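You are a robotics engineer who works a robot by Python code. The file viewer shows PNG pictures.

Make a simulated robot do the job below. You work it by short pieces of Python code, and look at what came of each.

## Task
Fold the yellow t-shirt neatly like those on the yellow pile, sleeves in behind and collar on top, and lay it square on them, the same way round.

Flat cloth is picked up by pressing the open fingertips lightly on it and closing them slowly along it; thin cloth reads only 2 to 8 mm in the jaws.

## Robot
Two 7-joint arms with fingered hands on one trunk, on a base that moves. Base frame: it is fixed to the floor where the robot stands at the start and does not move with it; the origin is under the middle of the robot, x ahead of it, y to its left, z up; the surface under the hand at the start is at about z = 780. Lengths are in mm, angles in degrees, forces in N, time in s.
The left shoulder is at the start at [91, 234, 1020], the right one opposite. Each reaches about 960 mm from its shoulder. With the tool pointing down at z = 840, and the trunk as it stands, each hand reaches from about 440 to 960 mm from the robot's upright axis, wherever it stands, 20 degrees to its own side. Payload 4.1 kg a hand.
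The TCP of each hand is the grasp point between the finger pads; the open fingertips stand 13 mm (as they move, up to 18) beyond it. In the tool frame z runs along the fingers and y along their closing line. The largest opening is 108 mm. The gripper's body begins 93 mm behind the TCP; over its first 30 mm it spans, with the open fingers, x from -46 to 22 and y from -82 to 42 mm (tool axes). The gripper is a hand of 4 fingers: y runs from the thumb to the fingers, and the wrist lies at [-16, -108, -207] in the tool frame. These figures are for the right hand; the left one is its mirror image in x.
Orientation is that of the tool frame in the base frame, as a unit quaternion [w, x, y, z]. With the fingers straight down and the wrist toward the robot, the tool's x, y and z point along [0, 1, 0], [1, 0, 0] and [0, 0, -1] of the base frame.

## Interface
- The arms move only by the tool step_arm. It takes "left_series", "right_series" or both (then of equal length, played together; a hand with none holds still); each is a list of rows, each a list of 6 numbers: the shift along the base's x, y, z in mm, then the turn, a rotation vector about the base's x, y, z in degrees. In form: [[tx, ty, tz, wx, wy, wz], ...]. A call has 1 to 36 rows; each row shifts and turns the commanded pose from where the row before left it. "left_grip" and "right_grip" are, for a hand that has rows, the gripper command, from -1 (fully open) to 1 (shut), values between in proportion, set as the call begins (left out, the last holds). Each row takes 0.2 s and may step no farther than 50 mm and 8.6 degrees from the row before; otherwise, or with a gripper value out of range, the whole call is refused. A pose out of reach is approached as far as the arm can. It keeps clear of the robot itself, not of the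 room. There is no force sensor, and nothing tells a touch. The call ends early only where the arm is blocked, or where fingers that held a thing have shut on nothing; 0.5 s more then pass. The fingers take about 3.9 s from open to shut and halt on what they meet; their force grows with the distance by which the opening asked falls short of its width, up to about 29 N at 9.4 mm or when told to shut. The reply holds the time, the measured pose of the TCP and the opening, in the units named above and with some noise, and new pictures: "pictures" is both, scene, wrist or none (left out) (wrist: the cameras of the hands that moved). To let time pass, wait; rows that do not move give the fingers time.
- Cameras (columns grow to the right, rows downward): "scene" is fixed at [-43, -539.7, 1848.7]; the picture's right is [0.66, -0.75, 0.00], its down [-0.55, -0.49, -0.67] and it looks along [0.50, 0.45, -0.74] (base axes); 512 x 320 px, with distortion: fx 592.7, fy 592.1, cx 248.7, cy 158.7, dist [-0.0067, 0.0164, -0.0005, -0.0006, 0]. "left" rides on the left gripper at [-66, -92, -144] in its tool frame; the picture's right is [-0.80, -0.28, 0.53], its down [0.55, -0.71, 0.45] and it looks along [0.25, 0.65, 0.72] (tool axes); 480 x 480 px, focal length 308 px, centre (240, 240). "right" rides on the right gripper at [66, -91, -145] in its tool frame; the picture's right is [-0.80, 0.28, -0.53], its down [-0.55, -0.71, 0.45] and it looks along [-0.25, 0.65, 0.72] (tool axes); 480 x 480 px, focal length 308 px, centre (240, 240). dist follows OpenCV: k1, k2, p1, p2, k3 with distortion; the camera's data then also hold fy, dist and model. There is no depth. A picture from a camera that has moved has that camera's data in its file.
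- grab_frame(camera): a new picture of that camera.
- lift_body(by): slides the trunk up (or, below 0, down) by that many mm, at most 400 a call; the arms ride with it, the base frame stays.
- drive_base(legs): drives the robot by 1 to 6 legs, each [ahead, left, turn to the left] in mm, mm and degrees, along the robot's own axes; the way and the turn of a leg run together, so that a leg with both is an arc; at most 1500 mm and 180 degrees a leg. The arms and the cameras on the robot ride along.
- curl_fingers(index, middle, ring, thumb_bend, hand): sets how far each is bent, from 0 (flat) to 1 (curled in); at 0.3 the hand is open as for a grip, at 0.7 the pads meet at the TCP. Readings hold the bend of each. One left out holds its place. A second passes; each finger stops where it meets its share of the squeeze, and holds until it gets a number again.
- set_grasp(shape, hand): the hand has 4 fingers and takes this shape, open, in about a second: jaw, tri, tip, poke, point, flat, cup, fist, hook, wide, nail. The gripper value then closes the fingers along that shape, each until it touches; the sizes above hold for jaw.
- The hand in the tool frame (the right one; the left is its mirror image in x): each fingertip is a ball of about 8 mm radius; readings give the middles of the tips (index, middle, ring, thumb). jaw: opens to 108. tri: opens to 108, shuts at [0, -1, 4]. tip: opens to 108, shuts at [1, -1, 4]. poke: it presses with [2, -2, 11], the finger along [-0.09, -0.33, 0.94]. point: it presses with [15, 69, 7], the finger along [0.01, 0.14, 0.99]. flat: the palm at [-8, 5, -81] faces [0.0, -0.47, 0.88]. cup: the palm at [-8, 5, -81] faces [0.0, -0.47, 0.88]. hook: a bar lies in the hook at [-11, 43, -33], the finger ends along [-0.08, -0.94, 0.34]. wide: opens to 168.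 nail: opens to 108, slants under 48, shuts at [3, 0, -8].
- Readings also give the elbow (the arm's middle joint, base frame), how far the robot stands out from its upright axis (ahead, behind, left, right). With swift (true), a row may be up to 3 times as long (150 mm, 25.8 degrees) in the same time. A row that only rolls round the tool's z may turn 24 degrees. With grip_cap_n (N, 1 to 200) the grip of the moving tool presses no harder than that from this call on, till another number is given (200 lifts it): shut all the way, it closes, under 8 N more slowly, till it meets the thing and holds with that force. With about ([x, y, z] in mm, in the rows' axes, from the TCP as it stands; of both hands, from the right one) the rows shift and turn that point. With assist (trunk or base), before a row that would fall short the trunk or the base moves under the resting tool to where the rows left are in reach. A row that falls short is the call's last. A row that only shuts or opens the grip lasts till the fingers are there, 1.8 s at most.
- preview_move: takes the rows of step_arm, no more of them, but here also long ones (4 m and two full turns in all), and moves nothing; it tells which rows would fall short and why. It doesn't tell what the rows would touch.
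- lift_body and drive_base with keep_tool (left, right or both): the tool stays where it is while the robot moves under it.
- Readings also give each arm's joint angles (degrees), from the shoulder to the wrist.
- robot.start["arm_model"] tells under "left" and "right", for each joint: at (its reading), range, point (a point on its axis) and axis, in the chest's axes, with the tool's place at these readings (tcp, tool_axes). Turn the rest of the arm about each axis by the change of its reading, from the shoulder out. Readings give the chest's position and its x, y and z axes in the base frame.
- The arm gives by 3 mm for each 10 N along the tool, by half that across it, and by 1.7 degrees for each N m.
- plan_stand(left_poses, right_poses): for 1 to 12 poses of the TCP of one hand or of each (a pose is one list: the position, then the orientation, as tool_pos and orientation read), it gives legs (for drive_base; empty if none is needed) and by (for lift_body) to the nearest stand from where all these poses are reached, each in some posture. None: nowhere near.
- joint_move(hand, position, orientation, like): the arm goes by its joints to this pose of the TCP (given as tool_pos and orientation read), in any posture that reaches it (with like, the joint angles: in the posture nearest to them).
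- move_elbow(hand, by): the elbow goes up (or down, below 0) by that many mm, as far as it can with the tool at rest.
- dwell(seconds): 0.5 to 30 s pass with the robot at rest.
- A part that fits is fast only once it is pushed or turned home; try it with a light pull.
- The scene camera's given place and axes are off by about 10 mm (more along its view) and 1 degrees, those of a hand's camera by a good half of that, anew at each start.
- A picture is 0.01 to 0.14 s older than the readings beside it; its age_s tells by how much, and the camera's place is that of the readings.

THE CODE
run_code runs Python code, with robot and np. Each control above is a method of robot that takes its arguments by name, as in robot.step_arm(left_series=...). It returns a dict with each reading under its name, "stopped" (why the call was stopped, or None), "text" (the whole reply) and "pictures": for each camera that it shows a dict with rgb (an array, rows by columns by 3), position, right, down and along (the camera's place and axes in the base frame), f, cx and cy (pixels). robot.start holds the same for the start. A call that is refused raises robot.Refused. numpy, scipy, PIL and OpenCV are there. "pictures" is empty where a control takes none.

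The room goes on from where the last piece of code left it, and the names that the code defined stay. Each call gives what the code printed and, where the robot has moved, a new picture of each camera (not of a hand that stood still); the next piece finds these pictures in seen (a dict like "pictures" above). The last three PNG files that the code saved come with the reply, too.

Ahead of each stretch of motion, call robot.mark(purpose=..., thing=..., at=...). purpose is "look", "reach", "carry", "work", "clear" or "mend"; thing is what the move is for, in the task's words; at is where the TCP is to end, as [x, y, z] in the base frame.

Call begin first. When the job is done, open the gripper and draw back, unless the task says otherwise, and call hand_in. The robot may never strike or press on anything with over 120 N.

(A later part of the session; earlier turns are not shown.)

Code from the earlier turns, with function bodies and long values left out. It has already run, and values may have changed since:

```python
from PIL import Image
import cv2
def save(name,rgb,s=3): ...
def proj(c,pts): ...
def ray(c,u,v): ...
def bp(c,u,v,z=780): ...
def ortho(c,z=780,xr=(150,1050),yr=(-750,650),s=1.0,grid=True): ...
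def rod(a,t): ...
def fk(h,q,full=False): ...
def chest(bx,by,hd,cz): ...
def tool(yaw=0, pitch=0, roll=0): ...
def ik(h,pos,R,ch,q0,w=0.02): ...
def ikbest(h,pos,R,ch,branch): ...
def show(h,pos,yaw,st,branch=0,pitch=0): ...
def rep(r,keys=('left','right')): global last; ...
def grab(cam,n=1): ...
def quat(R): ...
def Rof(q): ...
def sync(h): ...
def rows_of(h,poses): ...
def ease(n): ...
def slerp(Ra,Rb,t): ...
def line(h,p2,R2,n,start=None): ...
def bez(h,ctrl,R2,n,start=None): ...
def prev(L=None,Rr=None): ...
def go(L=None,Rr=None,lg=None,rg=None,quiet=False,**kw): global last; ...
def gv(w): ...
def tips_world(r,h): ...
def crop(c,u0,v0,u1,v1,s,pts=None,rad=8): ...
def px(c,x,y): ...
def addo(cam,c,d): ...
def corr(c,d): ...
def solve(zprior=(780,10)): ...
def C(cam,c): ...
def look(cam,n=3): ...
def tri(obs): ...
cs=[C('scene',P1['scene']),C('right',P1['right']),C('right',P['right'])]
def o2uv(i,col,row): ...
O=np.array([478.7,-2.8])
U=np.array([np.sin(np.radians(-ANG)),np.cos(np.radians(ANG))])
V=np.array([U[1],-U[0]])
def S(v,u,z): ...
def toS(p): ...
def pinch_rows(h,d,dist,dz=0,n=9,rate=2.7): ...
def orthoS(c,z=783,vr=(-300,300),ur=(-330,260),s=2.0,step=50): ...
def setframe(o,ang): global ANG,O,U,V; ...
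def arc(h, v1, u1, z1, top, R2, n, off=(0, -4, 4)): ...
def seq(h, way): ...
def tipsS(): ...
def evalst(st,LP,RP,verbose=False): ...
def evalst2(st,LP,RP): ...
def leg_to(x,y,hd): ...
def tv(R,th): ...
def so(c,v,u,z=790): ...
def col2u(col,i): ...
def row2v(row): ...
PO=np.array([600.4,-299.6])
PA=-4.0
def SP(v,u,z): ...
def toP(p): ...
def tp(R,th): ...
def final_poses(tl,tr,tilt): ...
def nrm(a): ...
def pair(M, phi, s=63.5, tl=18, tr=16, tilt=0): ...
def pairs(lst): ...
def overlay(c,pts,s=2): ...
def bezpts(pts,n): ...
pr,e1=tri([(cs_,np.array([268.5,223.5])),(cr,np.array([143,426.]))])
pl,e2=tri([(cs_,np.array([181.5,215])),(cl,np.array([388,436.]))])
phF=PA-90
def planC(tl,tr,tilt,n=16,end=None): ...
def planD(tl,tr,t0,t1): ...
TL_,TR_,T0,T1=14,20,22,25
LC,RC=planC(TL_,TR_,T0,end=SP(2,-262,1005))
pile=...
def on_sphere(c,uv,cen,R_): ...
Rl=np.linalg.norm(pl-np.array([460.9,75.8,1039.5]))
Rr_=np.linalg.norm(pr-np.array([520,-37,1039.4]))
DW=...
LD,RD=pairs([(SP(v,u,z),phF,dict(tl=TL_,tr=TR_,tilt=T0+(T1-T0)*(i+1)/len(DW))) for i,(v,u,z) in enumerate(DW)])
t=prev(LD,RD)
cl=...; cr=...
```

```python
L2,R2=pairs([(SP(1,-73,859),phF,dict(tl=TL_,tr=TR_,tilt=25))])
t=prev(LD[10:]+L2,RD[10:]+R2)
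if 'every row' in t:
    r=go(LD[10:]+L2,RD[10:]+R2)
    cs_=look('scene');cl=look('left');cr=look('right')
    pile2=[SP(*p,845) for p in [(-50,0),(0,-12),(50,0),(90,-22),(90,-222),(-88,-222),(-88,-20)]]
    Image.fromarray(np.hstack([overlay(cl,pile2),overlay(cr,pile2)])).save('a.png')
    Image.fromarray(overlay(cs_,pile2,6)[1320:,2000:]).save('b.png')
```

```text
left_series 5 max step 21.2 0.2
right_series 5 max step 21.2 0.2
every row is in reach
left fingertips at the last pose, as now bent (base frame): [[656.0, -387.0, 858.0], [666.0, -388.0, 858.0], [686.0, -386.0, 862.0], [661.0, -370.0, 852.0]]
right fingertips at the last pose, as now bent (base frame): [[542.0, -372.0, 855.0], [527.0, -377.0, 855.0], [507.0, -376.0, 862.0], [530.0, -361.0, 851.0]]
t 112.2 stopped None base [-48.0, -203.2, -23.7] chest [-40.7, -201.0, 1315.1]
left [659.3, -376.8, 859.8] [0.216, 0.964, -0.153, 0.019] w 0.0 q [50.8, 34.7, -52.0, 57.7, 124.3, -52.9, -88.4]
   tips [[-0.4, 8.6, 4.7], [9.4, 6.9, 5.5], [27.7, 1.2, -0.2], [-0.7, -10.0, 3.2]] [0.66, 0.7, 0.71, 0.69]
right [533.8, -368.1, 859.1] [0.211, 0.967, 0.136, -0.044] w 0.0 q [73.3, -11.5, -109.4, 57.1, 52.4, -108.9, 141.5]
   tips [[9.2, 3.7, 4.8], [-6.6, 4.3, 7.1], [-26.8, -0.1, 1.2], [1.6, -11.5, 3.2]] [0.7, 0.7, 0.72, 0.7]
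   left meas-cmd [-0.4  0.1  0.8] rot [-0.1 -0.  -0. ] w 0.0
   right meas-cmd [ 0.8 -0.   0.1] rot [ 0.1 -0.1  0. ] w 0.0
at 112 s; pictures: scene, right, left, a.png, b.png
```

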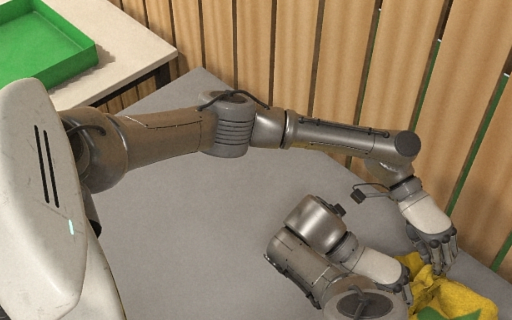

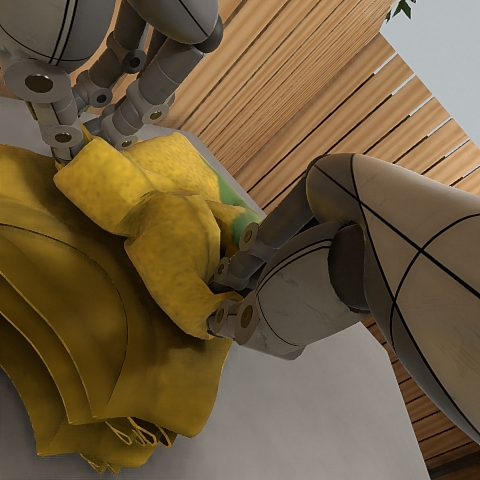

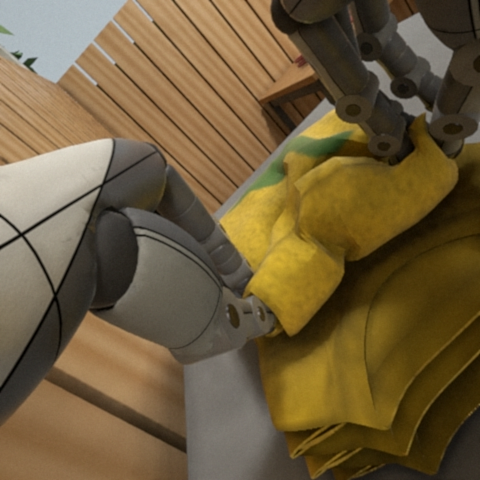

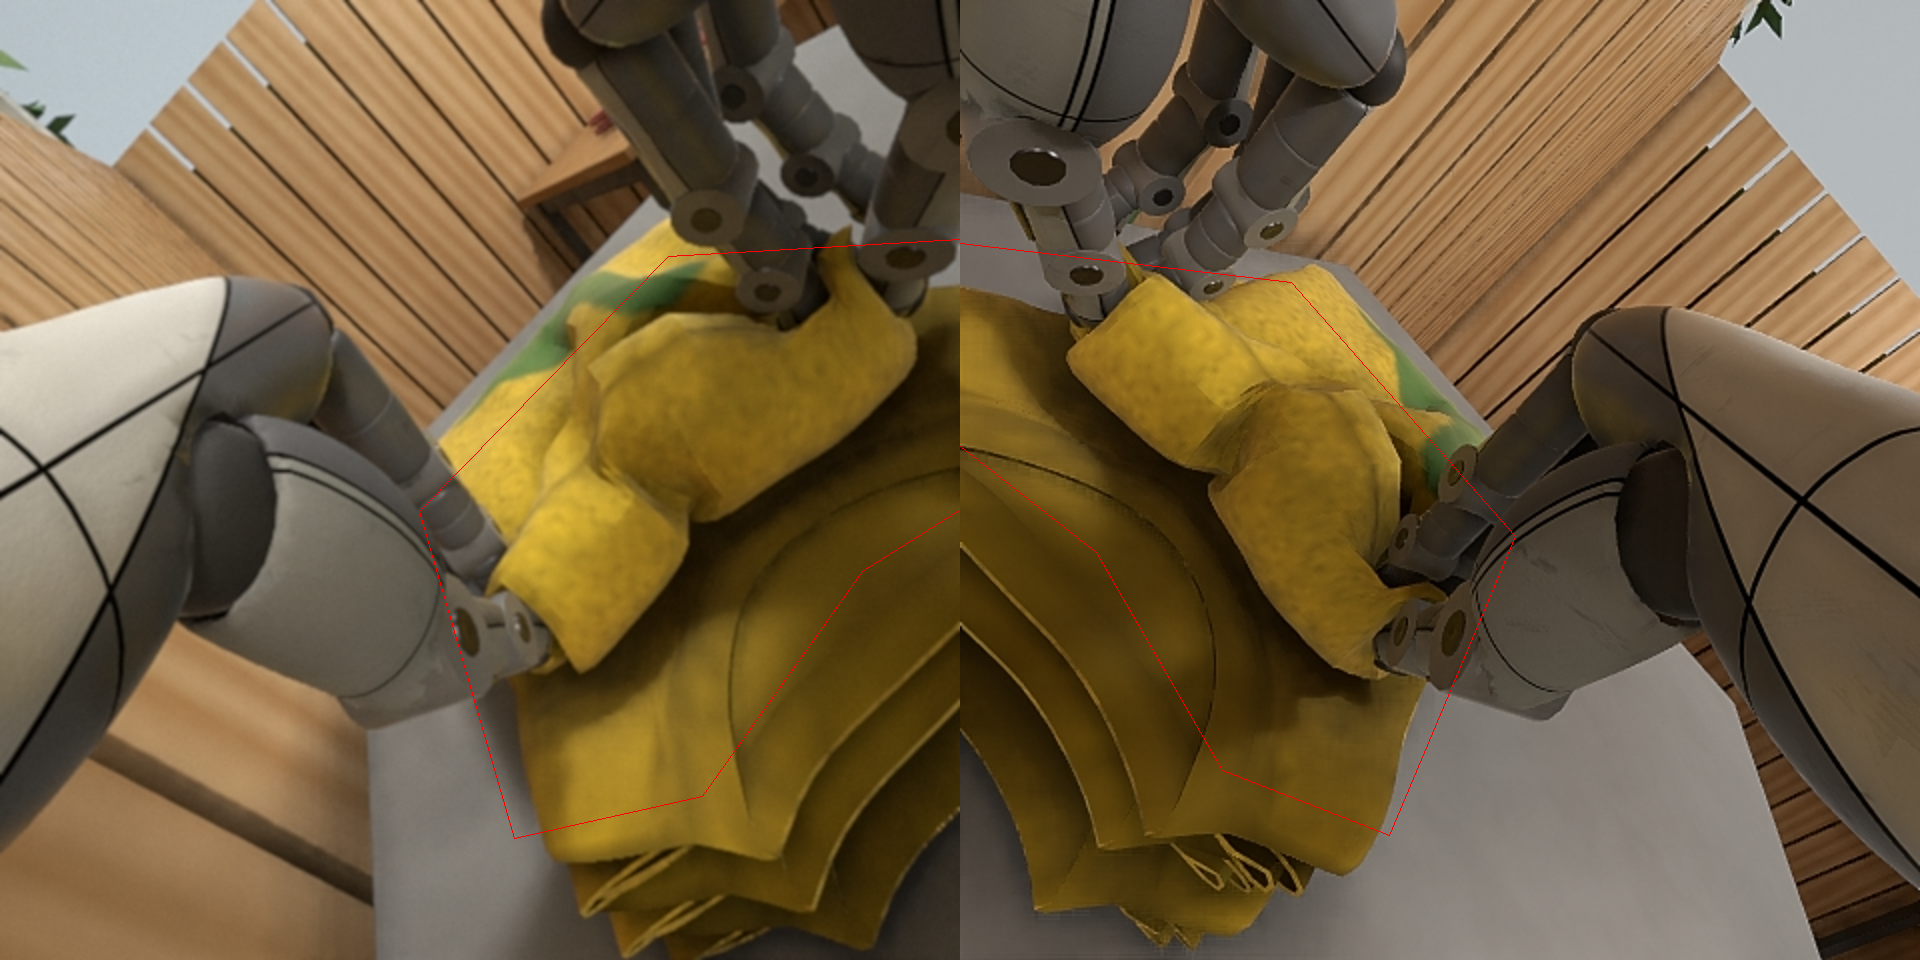

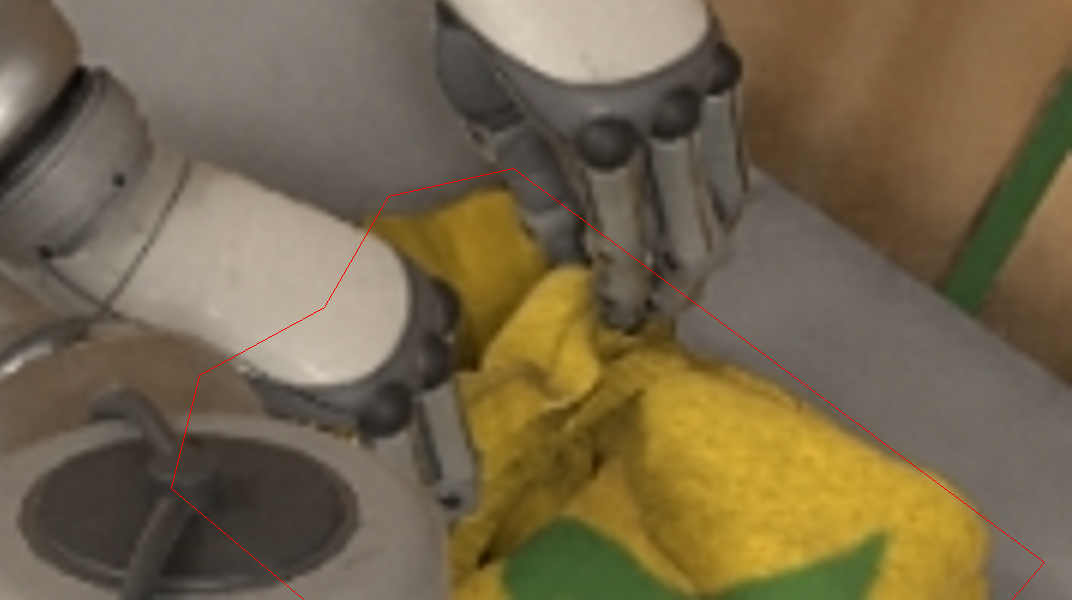

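```python
Image.fromarray(np.hstack([crop(cl,200,90,380,260,5),crop(cr,110,110,290,280,5)])).save('a.png')
Image.fromarray(np.hstack([np.ascontiguousarray(ortho(c,z=858,xr=(470,720),yr=(-570,-330),s=2.4)) for c in (cs_,cl,cr)])).save('b.png')
p,e=tri([(cs_,np.array([480.8,309.])),(cr,np.array([207,162.]))]);print('tail',toP(p),p[2],e)
p,e=tri([(cs_,np.array([495.,304])),(cr,np.array([175,133.]))]);print('far corner',toP(p),p[2],e)
print('pile tail',toP(bp(cs[1],*o2uv(1,1095,187),832)))
```

```text
tail [  37.3 -187.1] 875.3815726019087 [array([-1.1,  1.6]), array([-0.7, -3.9])]
far corner [  77.5 -198. ] 865.144868269226 [array([ 0.2, -0.4]), array([0.2, 0.9])]
pile tail [  51.7 -189.4]
at 112 s; pictures: a.png, b.png
```

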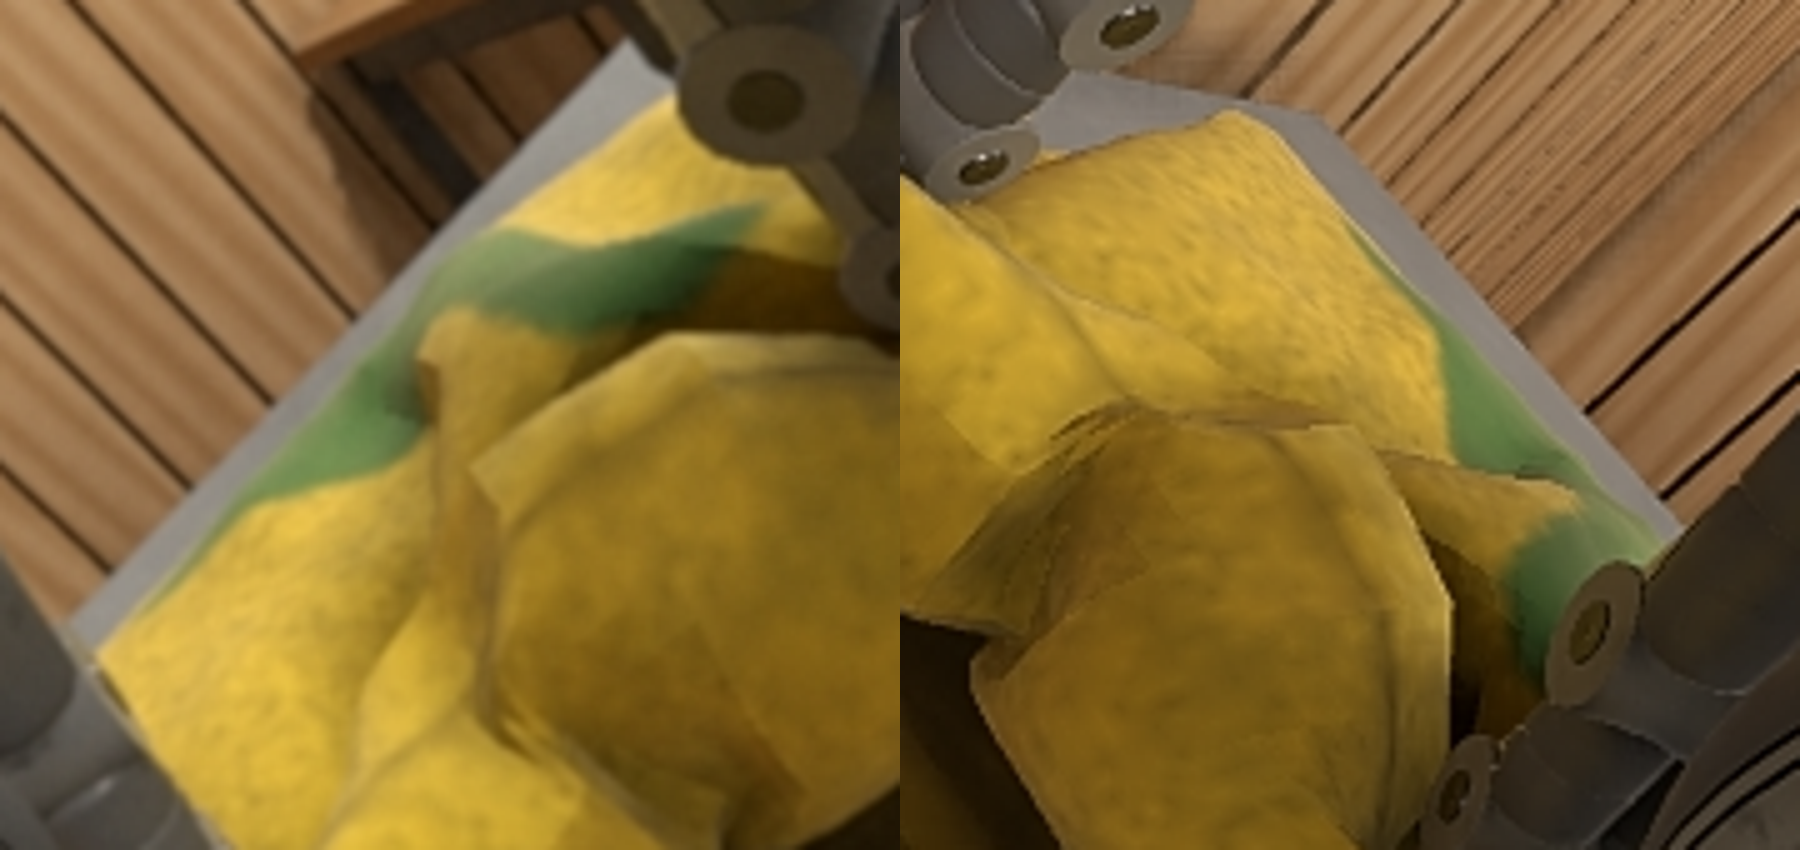

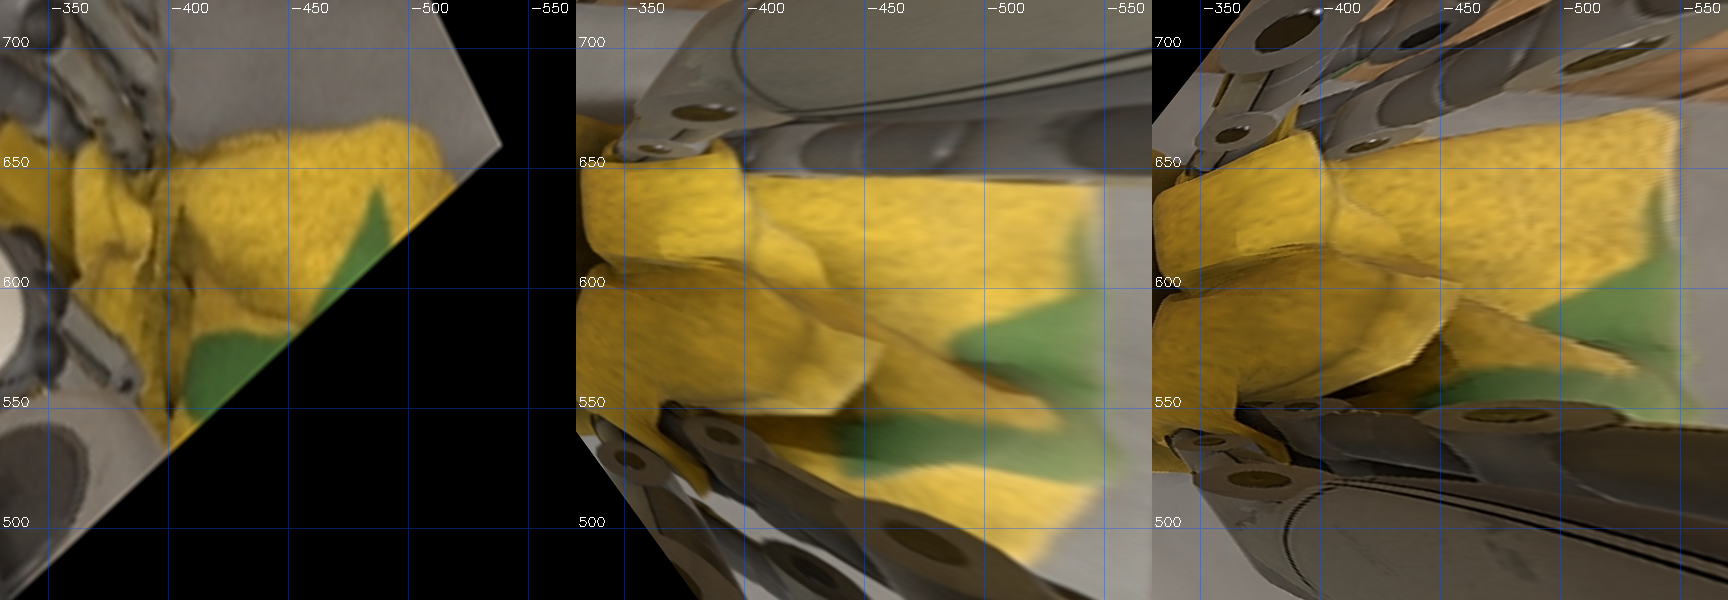

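```python
def dens(keys):
    out=[];prev_=keys[0]
    for k in keys[1:]:
        n=k[-1]
        out+=[tuple(np.array(prev_[:-1],float)+(np.array(k[:-1],float)-np.array(prev_[:-1],float))*(i+1)/n) for i in range(n)];prev_=k
    return out
K=dens([(1,-73,859,25,0),(1,-60,861,16,4),(1,-30,861,4,4),(1,22,857,-2,6),(1,36,880,0,2),(1,30,950,0,4)])
LE,RE=pairs([(SP(v,u,z),phF,dict(tl=TL_,tr=TR_,tilt=k)) for v,u,z,k in K])
t=prev(LE,RE)
if 'every row' in t:
    robot.mark(purpose='clear',thing='folded yellow t-shirt on the yellow pile',at=[float(a) for a in LE[-1][0]])
    r=go(LE,RE,lg=gv(30),rg=gv(30))
    cs_=look('scene');cl=look('left');cr=look('right')
    Image.fromarray(np.hstack([overlay(cl,pile2),overlay(cr,pile2)])).save('a.png')
    Image.fromarray(overlay(cs_,pile2,6)[1320:,2000:]).save('b.png')
```

```text
left_series 20 max step 17.6 3.0
right_series 20 max step 17.6 3.0
every row is in reach
left fingertips at the last pose, as now bent (base frame): [[663.0, -283.0, 945.0], [673.0, -285.0, 945.0], [693.0, -285.0, 950.0], [669.0, -265.0, 947.0]]
right fingertips at the last pose, as now bent (base frame): [[549.0, -268.0, 945.0], [534.0, -272.0, 943.0], [514.0, -274.0, 949.0], [538.0, -255.0, 946.0]]
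t 117.6 stopped None base [-48.0, -203.2, -23.7] chest [-40.1, -200.5, 1315.0]
left [665.9, -275.5, 949.9] [0.001, 0.988, -0.156, 0.002] w 32.6 q [64.7, 53.7, -71.5, 82.8, 112.6, -53.3, -55.8]
   tips [[-7.9, 22.7, 4.0], [9.7, 23.1, 3.7], [28.2, 22.8, 0.1], [0.2, -23.9, 3.4]] [0.59, 0.59, 0.59, 0.58]
right [539.3, -266.8, 949.4] [0.001, 0.99, 0.138, 0.001] w 30.9 q [85.4, -4.0, -93.9, 77.4, 65.2, -102.4, 151.3]
   tips [[8.6, 23.9, 4.8], [-10.1, 23.0, 3.6], [-27.1, 23.4, 0.6], [-1.8, -23.7, 3.2]] [0.59, 0.59, 0.59, 0.58]
   left meas-cmd [-0.9 -1.3 -0.1] rot [-0.1 -0.2  0.1] w 32.6
   right meas-cmd [-0.8 -1.5 -0.6] rot [-0.1 -0.1 -0.1] w 30.9
at 118 s; pictures: scene, right, left, a.png, b.png
```

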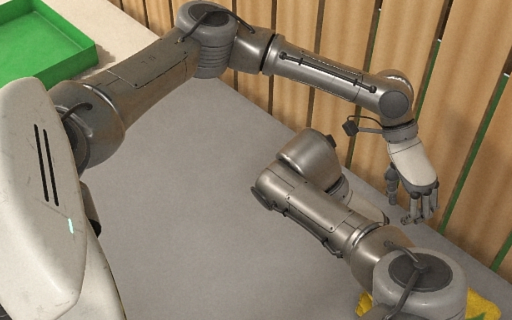

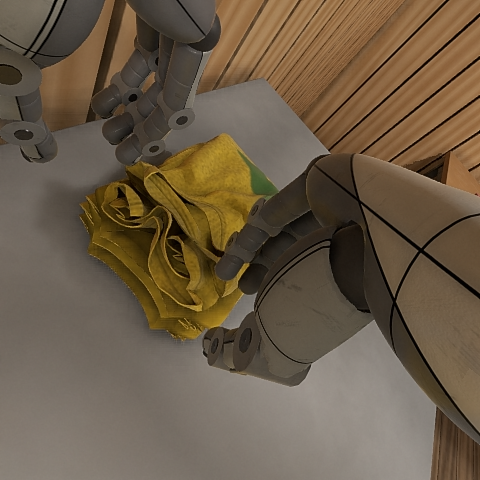

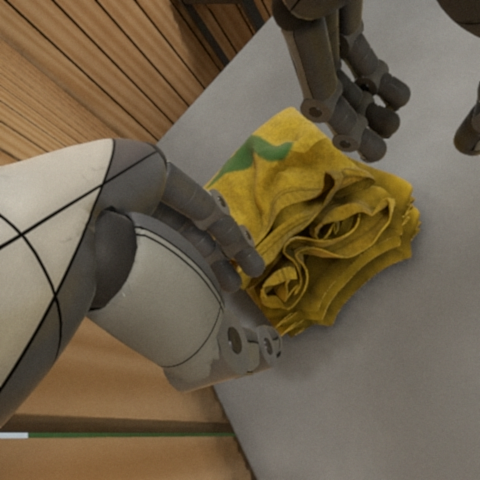

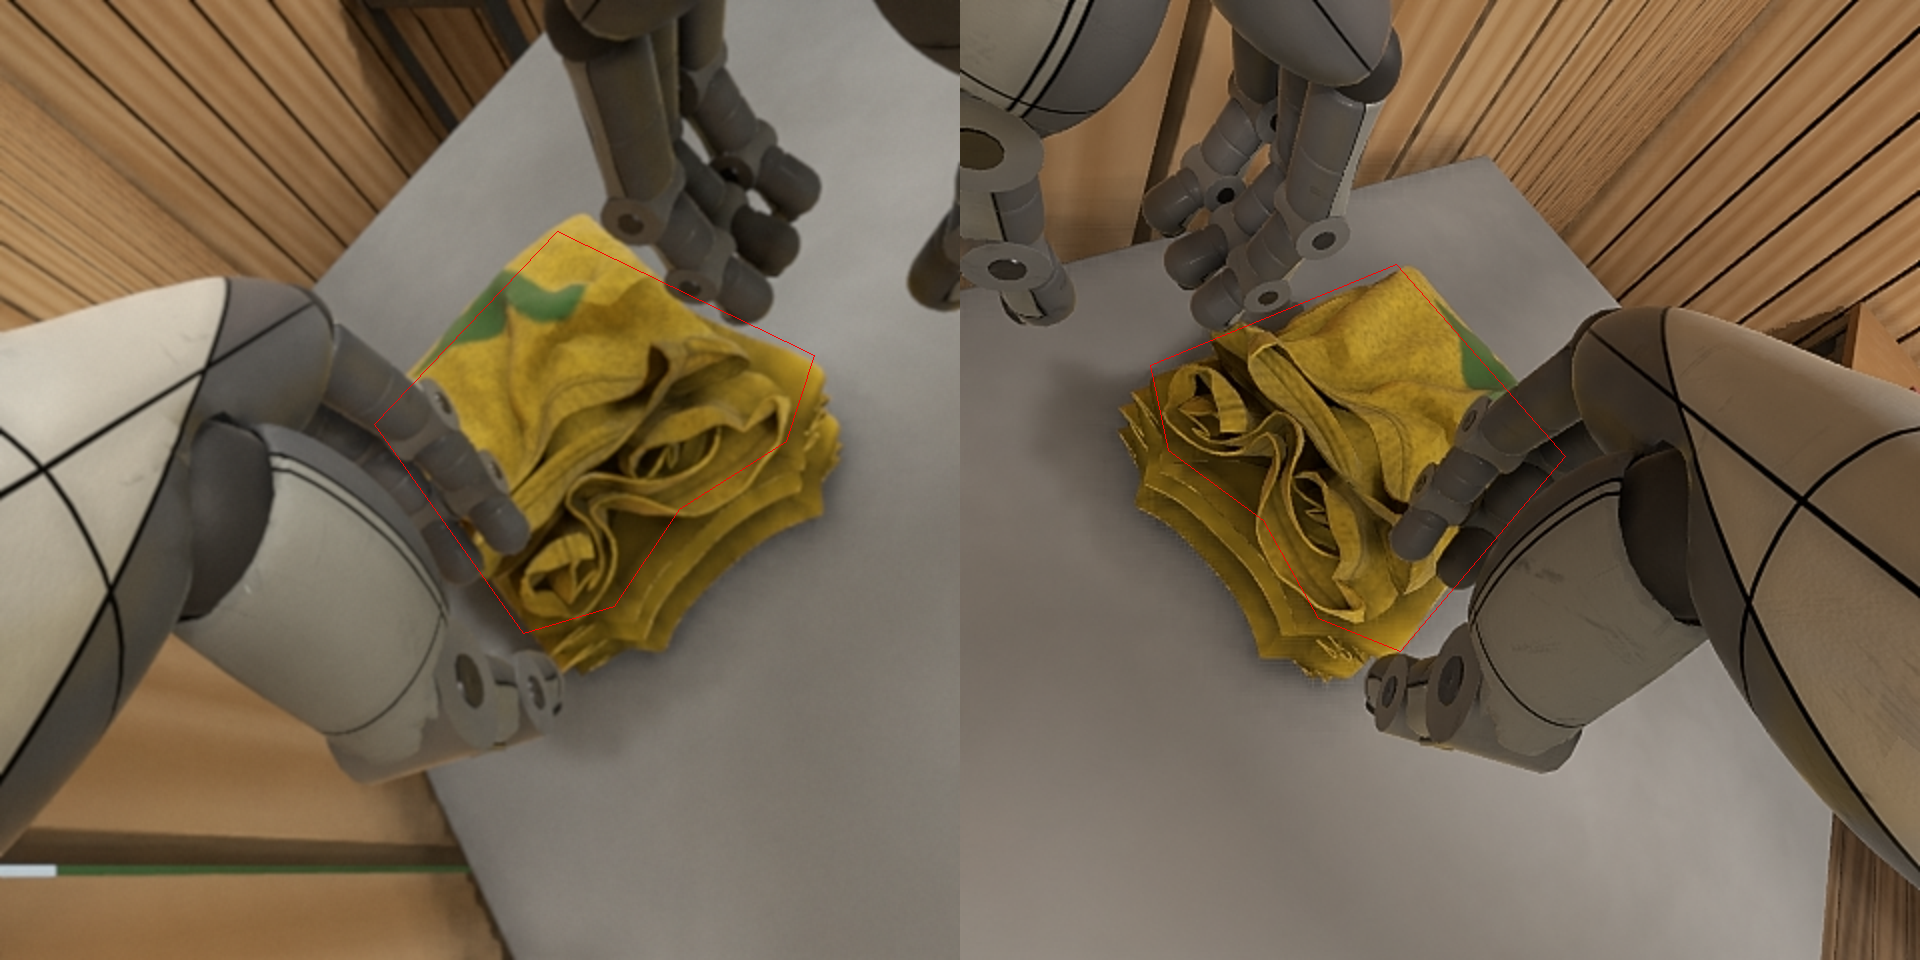

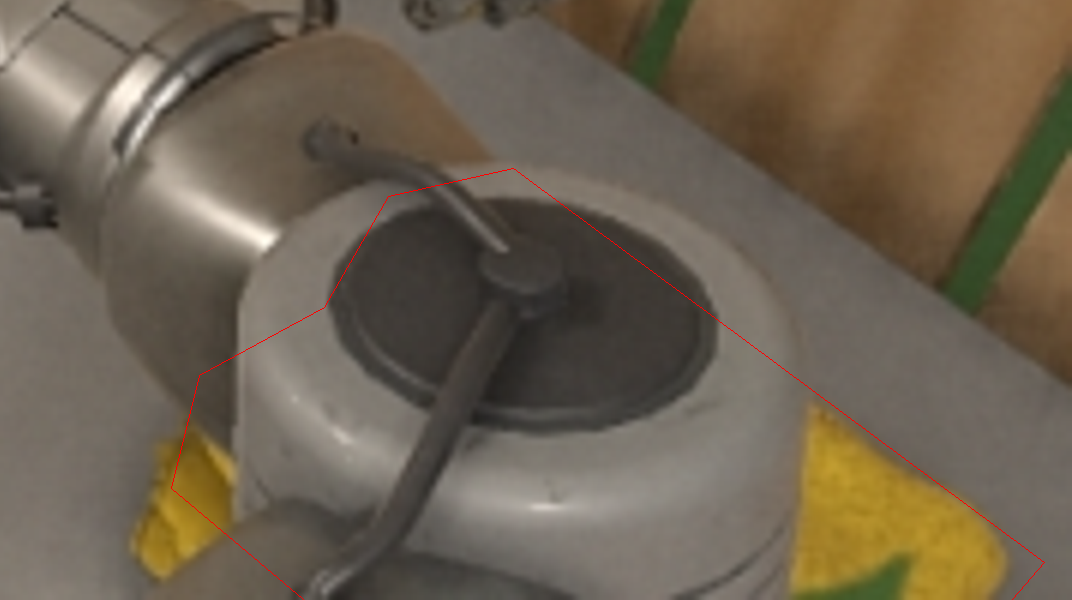

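```python
cl=look('left',6);cr=look('right',6)
def gam(im,g=0.7): return (255*(im/255.)**g).astype(np.uint8)
Image.fromarray(gam(crop(cl,190,95,430,345,5))).save('a.png')
Image.fromarray(gam(crop(cr,65,115,305,350,5))).save('b.png')
setframe(PO,PA)
Image.fromarray(gam(np.hstack([orthoS(c,z=860,vr=(-120,120),ur=(-240,30),s=3.4,step=25) for c in (cl,cr)]))).save('c.png')
print(toP(cl['position']),cl['position'][2],toP(cr['position']),cr['position'][2])
```

```text
[ 26.6 128.3] 1091.4903985051603 [-35.7 134.5] 1098.8737983468043
at 118 s; pictures: a.png, b.png, c.png
```

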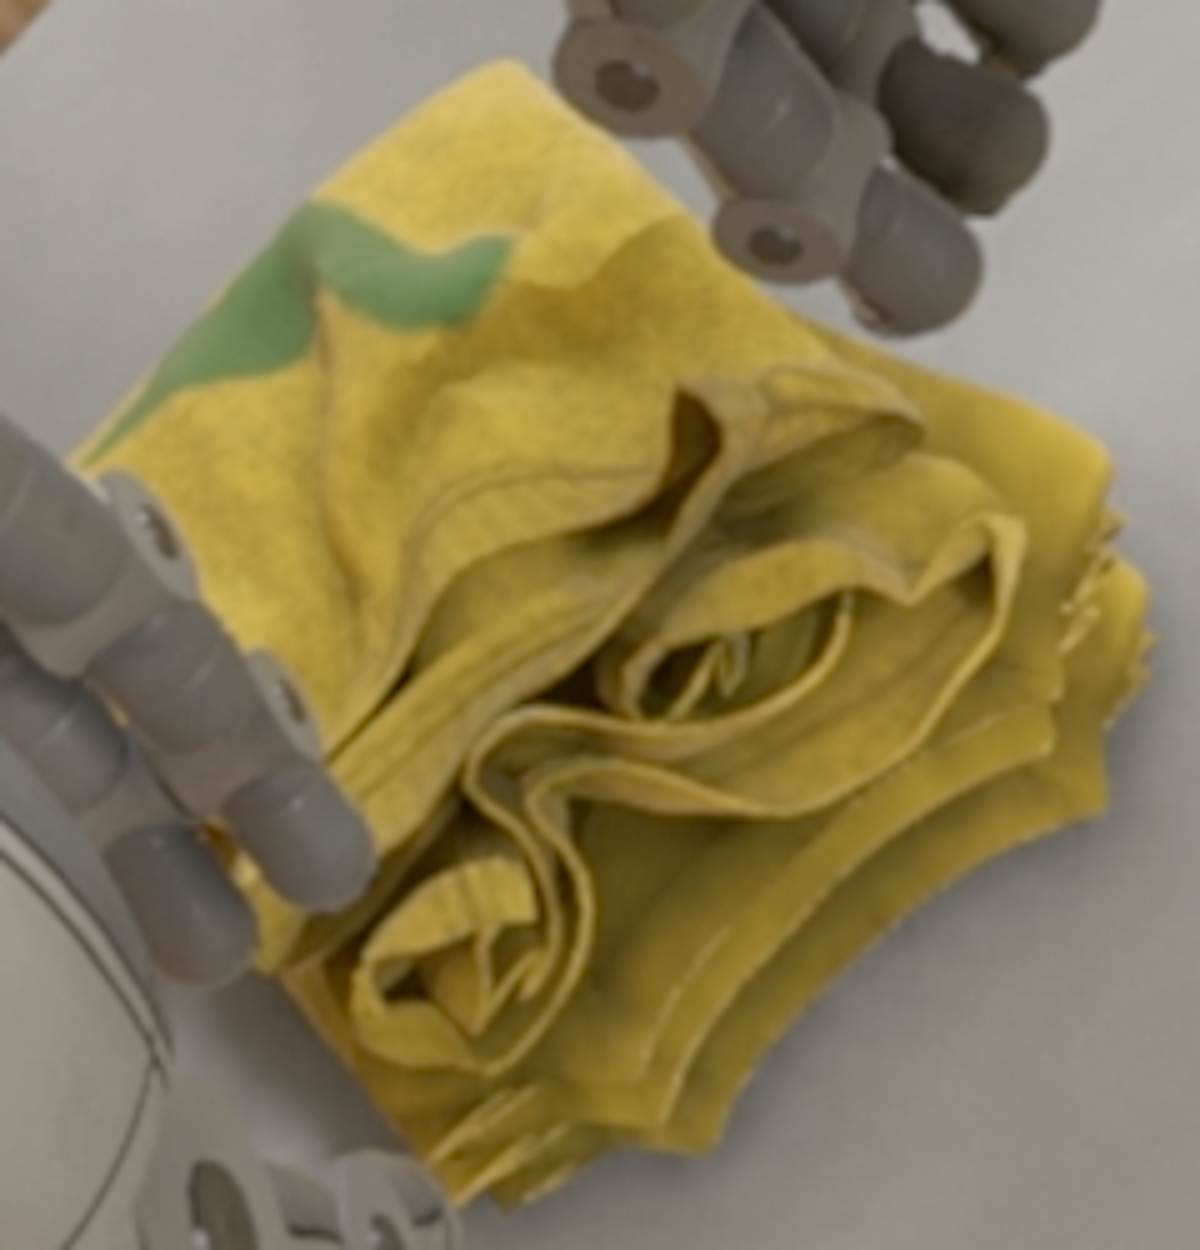

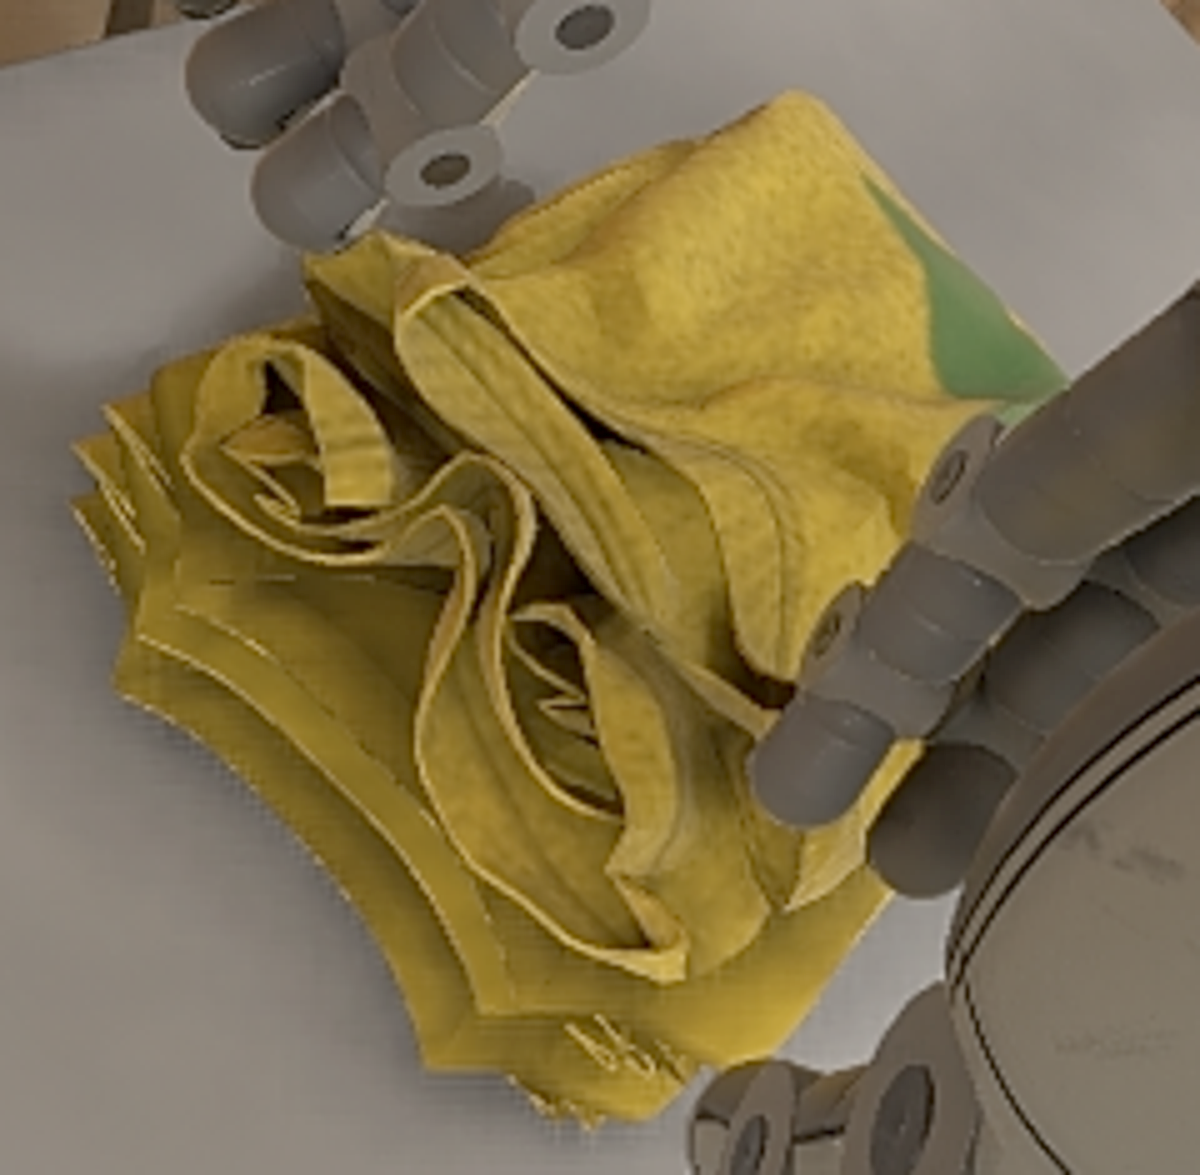

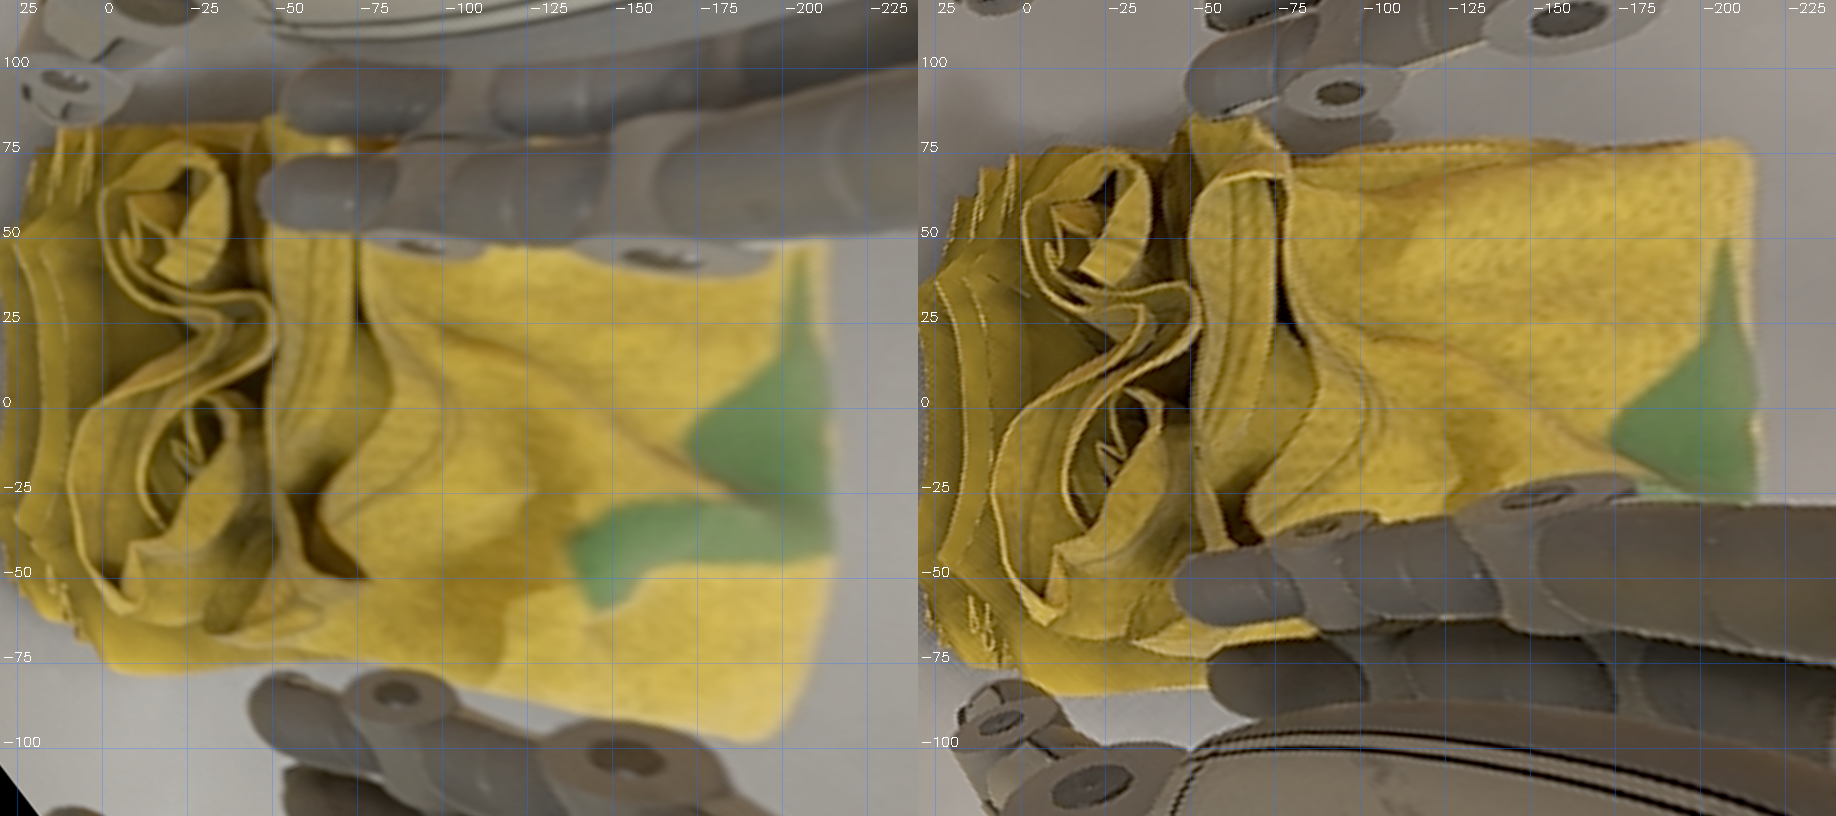

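```python
def cuv(o,p,s=5): return np.array([o[0]+p[0]/s-0.5,o[1]+p[1]/s-0.5])
for k,a,b in [('far flap tip',(533,922),(332,503)),('near hem corner',(1022,522),(684,978)),('far shoulder',(272,972),(306,260)),('near shoulder',(920,430),(785,908)),('tail',(90,462),(865,177)),('back',(195,388),(938,385)),('pile collar near',(1050,710),(475,1015))]:
    p,e=tri([(cl,cuv((190,95),a)),(cr,cuv((65,115),b))]);print(k,toP(p),p[2].round(1),e)
def hmap(cams,zs=np.arange(800,905,2.),vr=(-115,115),ur=(-245,25),s=1.0,win=11):
    vs=np.arange(vr[1],vr[0],-1/s);us=np.arange(ur[1],ur[0],-1/s);Uu,Vv=np.meshgrid(us,vs);XY=O+Vv[...,None]*V+Uu[...,None]*U
    G=[cv2.GaussianBlur(c['rgb'].astype(np.float32),(0,0),0.6 if i==0 else 1.1) for i,c in enumerate(cams)];sc=[];ys=[]
    for z in zs:
        W=[]
        for c,g in zip(cams,G):
            uv=proj(c,np.concatenate([XY,np.full(Uu.shape+(1,),z)],-1)).astype(np.float32);W.append(cv2.remap(g,uv[...,0],uv[...,1],cv2.INTER_LINEAR))
        y=np.ones(Uu.shape,bool)
        for w_ in W: y&=(w_[...,2]<0.72*w_[...,1])
        a,b=[np.log(w_[...,0]+w_[...,1]+10) for w_ in W];bl=lambda x:cv2.GaussianBlur(x,(0,0),win/3)
        ma,mb=bl(a),bl(b);n_=(bl(a*b)-ma*mb)/np.sqrt(np.maximum(bl(a*a)-ma*ma,1e-5)*np.maximum(bl(b*b)-mb*mb,1e-5))
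        sc.append(bl(np.where(y,n_,-1).astype(np.float32)))
    sc=np.array(sc);H=zs[sc.argmax(0)];Q=sc.max(0);return H,Q,vs,us
def showH(H,Q,vs,us,lo=825,hi=890,k=4,q=0.6):
    im=cv2.applyColorMap(np.clip((H-lo)/(hi-lo)*255,0,255).astype(np.uint8),cv2.COLORMAP_TURBO)[...,::-1].copy();im[Q<q]=60
    im=cv2.resize(im,None,fx=k,fy=k,interpolation=cv2.INTER_NEAREST)
    for i in range(15,len(vs),20):
        for j in range(5,len(us),20):
            if Q[i,j]>=q: cv2.putText(im,f"{H[i,j]-830:.0f}",(j*k-10,i*k+5),0,0.5,(0,0,0),2)
    for i in range(15,len(vs),20): cv2.putText(im,f"v{vs[i]:.0f}",(im.shape[1]-55,i*k+5),0,0.45,(255,255,255),1)
    for j in range(5,len(us),20): cv2.putText(im,f"{us[j]:.0f}",(j*k-14,14),0,0.45,(255,255,255),1)
    return im
Image.fromarray(showH(*hmap([cl,cr]))).save('a.png')
```

```text
far flap tip [ 41.8 -18.3] 857.5 [array([-0.9, -1.1]), array([-1.2,  0.8])]
near hem corner [-64.9 -12.5] 849.0 [array([-1., -1.]), array([-1. ,  0.8])]
far shoulder [ 83.8 -46.5] 862.9 [array([-0.8, -0.9]), array([-1. ,  0.7])]
near shoulder [-69.5 -38.5] 851.1 [array([-0.6, -0.6]), array([-0.6,  0.5])]
tail [  43.4 -184.2] 875.4 [array([-0.4, -0.4]), array([-0.5,  0.4])]
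back [   5.4 -275.1] 790.9 [array([5.3, 2.5]), array([ 2.7, -5.1])]
pile collar near [-44.4  11.8] 834.9 [array([1.9, 1.5]), array([ 1.6, -1.5])]
at 118 s; pictures: a.png
```

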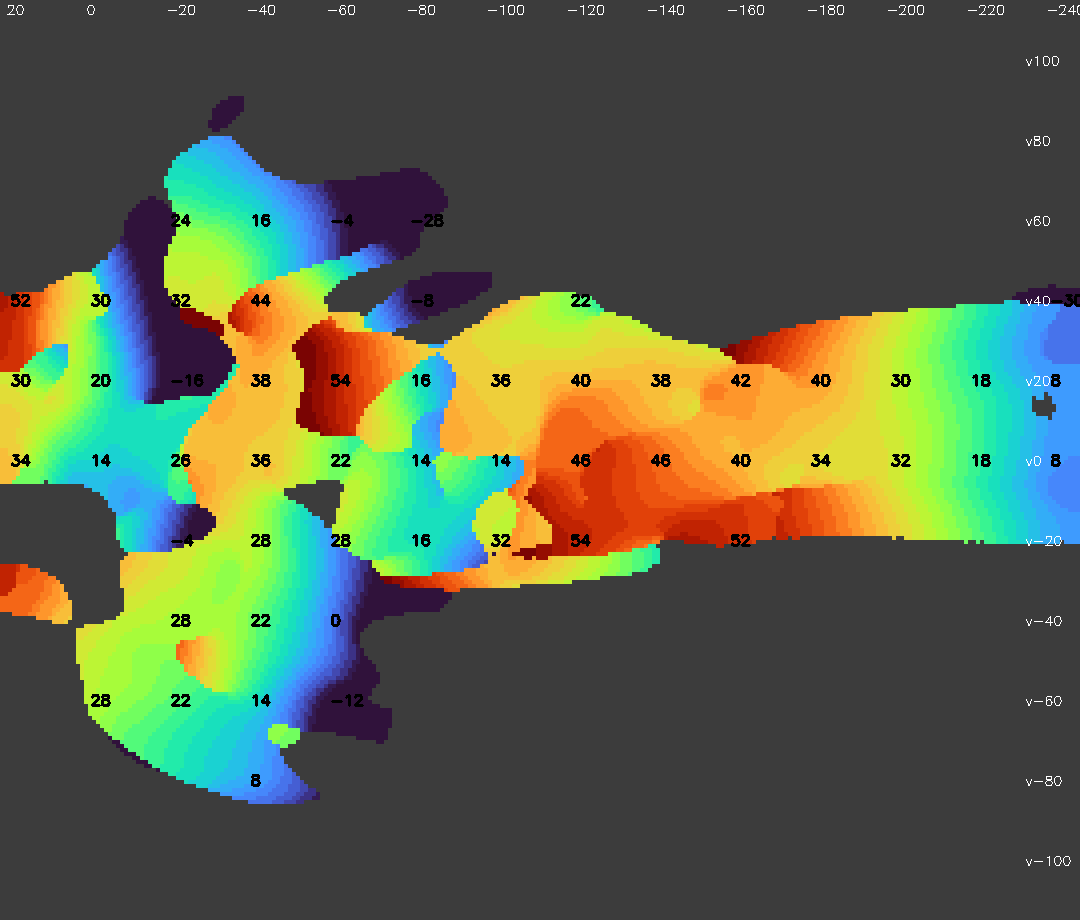

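```python
def two(vl,ul,zl,vr,ur,zr,tl=18,tr=24,tilt=0):
    return (SP(vl,ul,zl),tp(tool(phF-tl),-tilt)),(SP(vr,ur,zr),tp(tool(phF+tr),-tilt))
a,b=two(61,-50,847,-52,-48,847)
L=bez('left',[SP(62,-50,940),a[0]],a[1],9);Rr=bez('right',[SP(-54,-48,940),b[0]],b[1],9)
t=prev(L,Rr)
if 'every row' in t:
    robot.mark(purpose='mend',thing='rumpled collar end of the folded yellow t-shirt',at=[float(x) for x in a[0]])
    r=go(L,Rr);tipsS()
    cl=look('left');cr=look('right')
    Image.fromarray(gam(np.hstack([overlay(cl,pile2),overlay(cr,pile2)]))).save('a.png')
```

```text
left_series 9 max step 20.1 0.6
right_series 9 max step 20.0 0.6
every row is in reach
left fingertips at the last pose, as now bent (base frame): [[641.0, -373.0, 843.0], [658.0, -380.0, 843.0], [675.0, -386.0, 847.0], [667.0, -333.0, 844.0]]
right fingertips at the last pose, as now bent (base frame): [[561.0, -364.0, 843.0], [543.0, -370.0, 843.0], [527.0, -376.0, 845.0], [536.0, -323.0, 843.0]]
t 119.9 stopped None base [-47.9, -203.2, -23.7] chest [-40.4, -201.2, 1315.0]
left [657.0, -354.7, 847.4] [0.004, 0.982, -0.191, 0.0] w 27.5 q [61.5, 35.1, -70.8, 61.7, 110.5, -53.8, -66.6]
   tips [[-7.3, 18.3, 2.6], [10.2, 19.9, 3.3], [28.0, 19.2, -0.2], [0.4, -12.7, 0.9]] [0.63, 0.62, 0.62, 0.62]
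right [544.5, -344.6, 847.3] [-0.001, 0.985, 0.171, -0.001] w 30.9 q [76.3, 1.0, -103.2, 74.6, 55.8, -90.8, 146.5]
   tips [[8.9, 22.1, 4.5], [-10.1, 23.0, 3.6], [-27.1, 23.4, 0.6], [-1.8, -23.7, 3.2]] [0.59, 0.59, 0.59, 0.58]
   left meas-cmd [-0.8 -1.   0.4] rot [-0.4  0.1 -0. ] w 27.5
   right meas-cmd [-0.7 -0.7  0.3] rot [ 0.1  0.1 -0.3] w 30.9
left [[47.7, -66.2, 844.9], [63.8, -73.1, 844.3], [81.0, -77.9, 847.8], [64.6, -39.1, 846.4]]
right [[-35.6, -65.4, 842.7], [-52.6, -73.9, 843.7], [-68.0, -81.1, 846.7], [-63.8, -27.8, 844.2]]
at 121 s; pictures: scene, right, left, a.png
```

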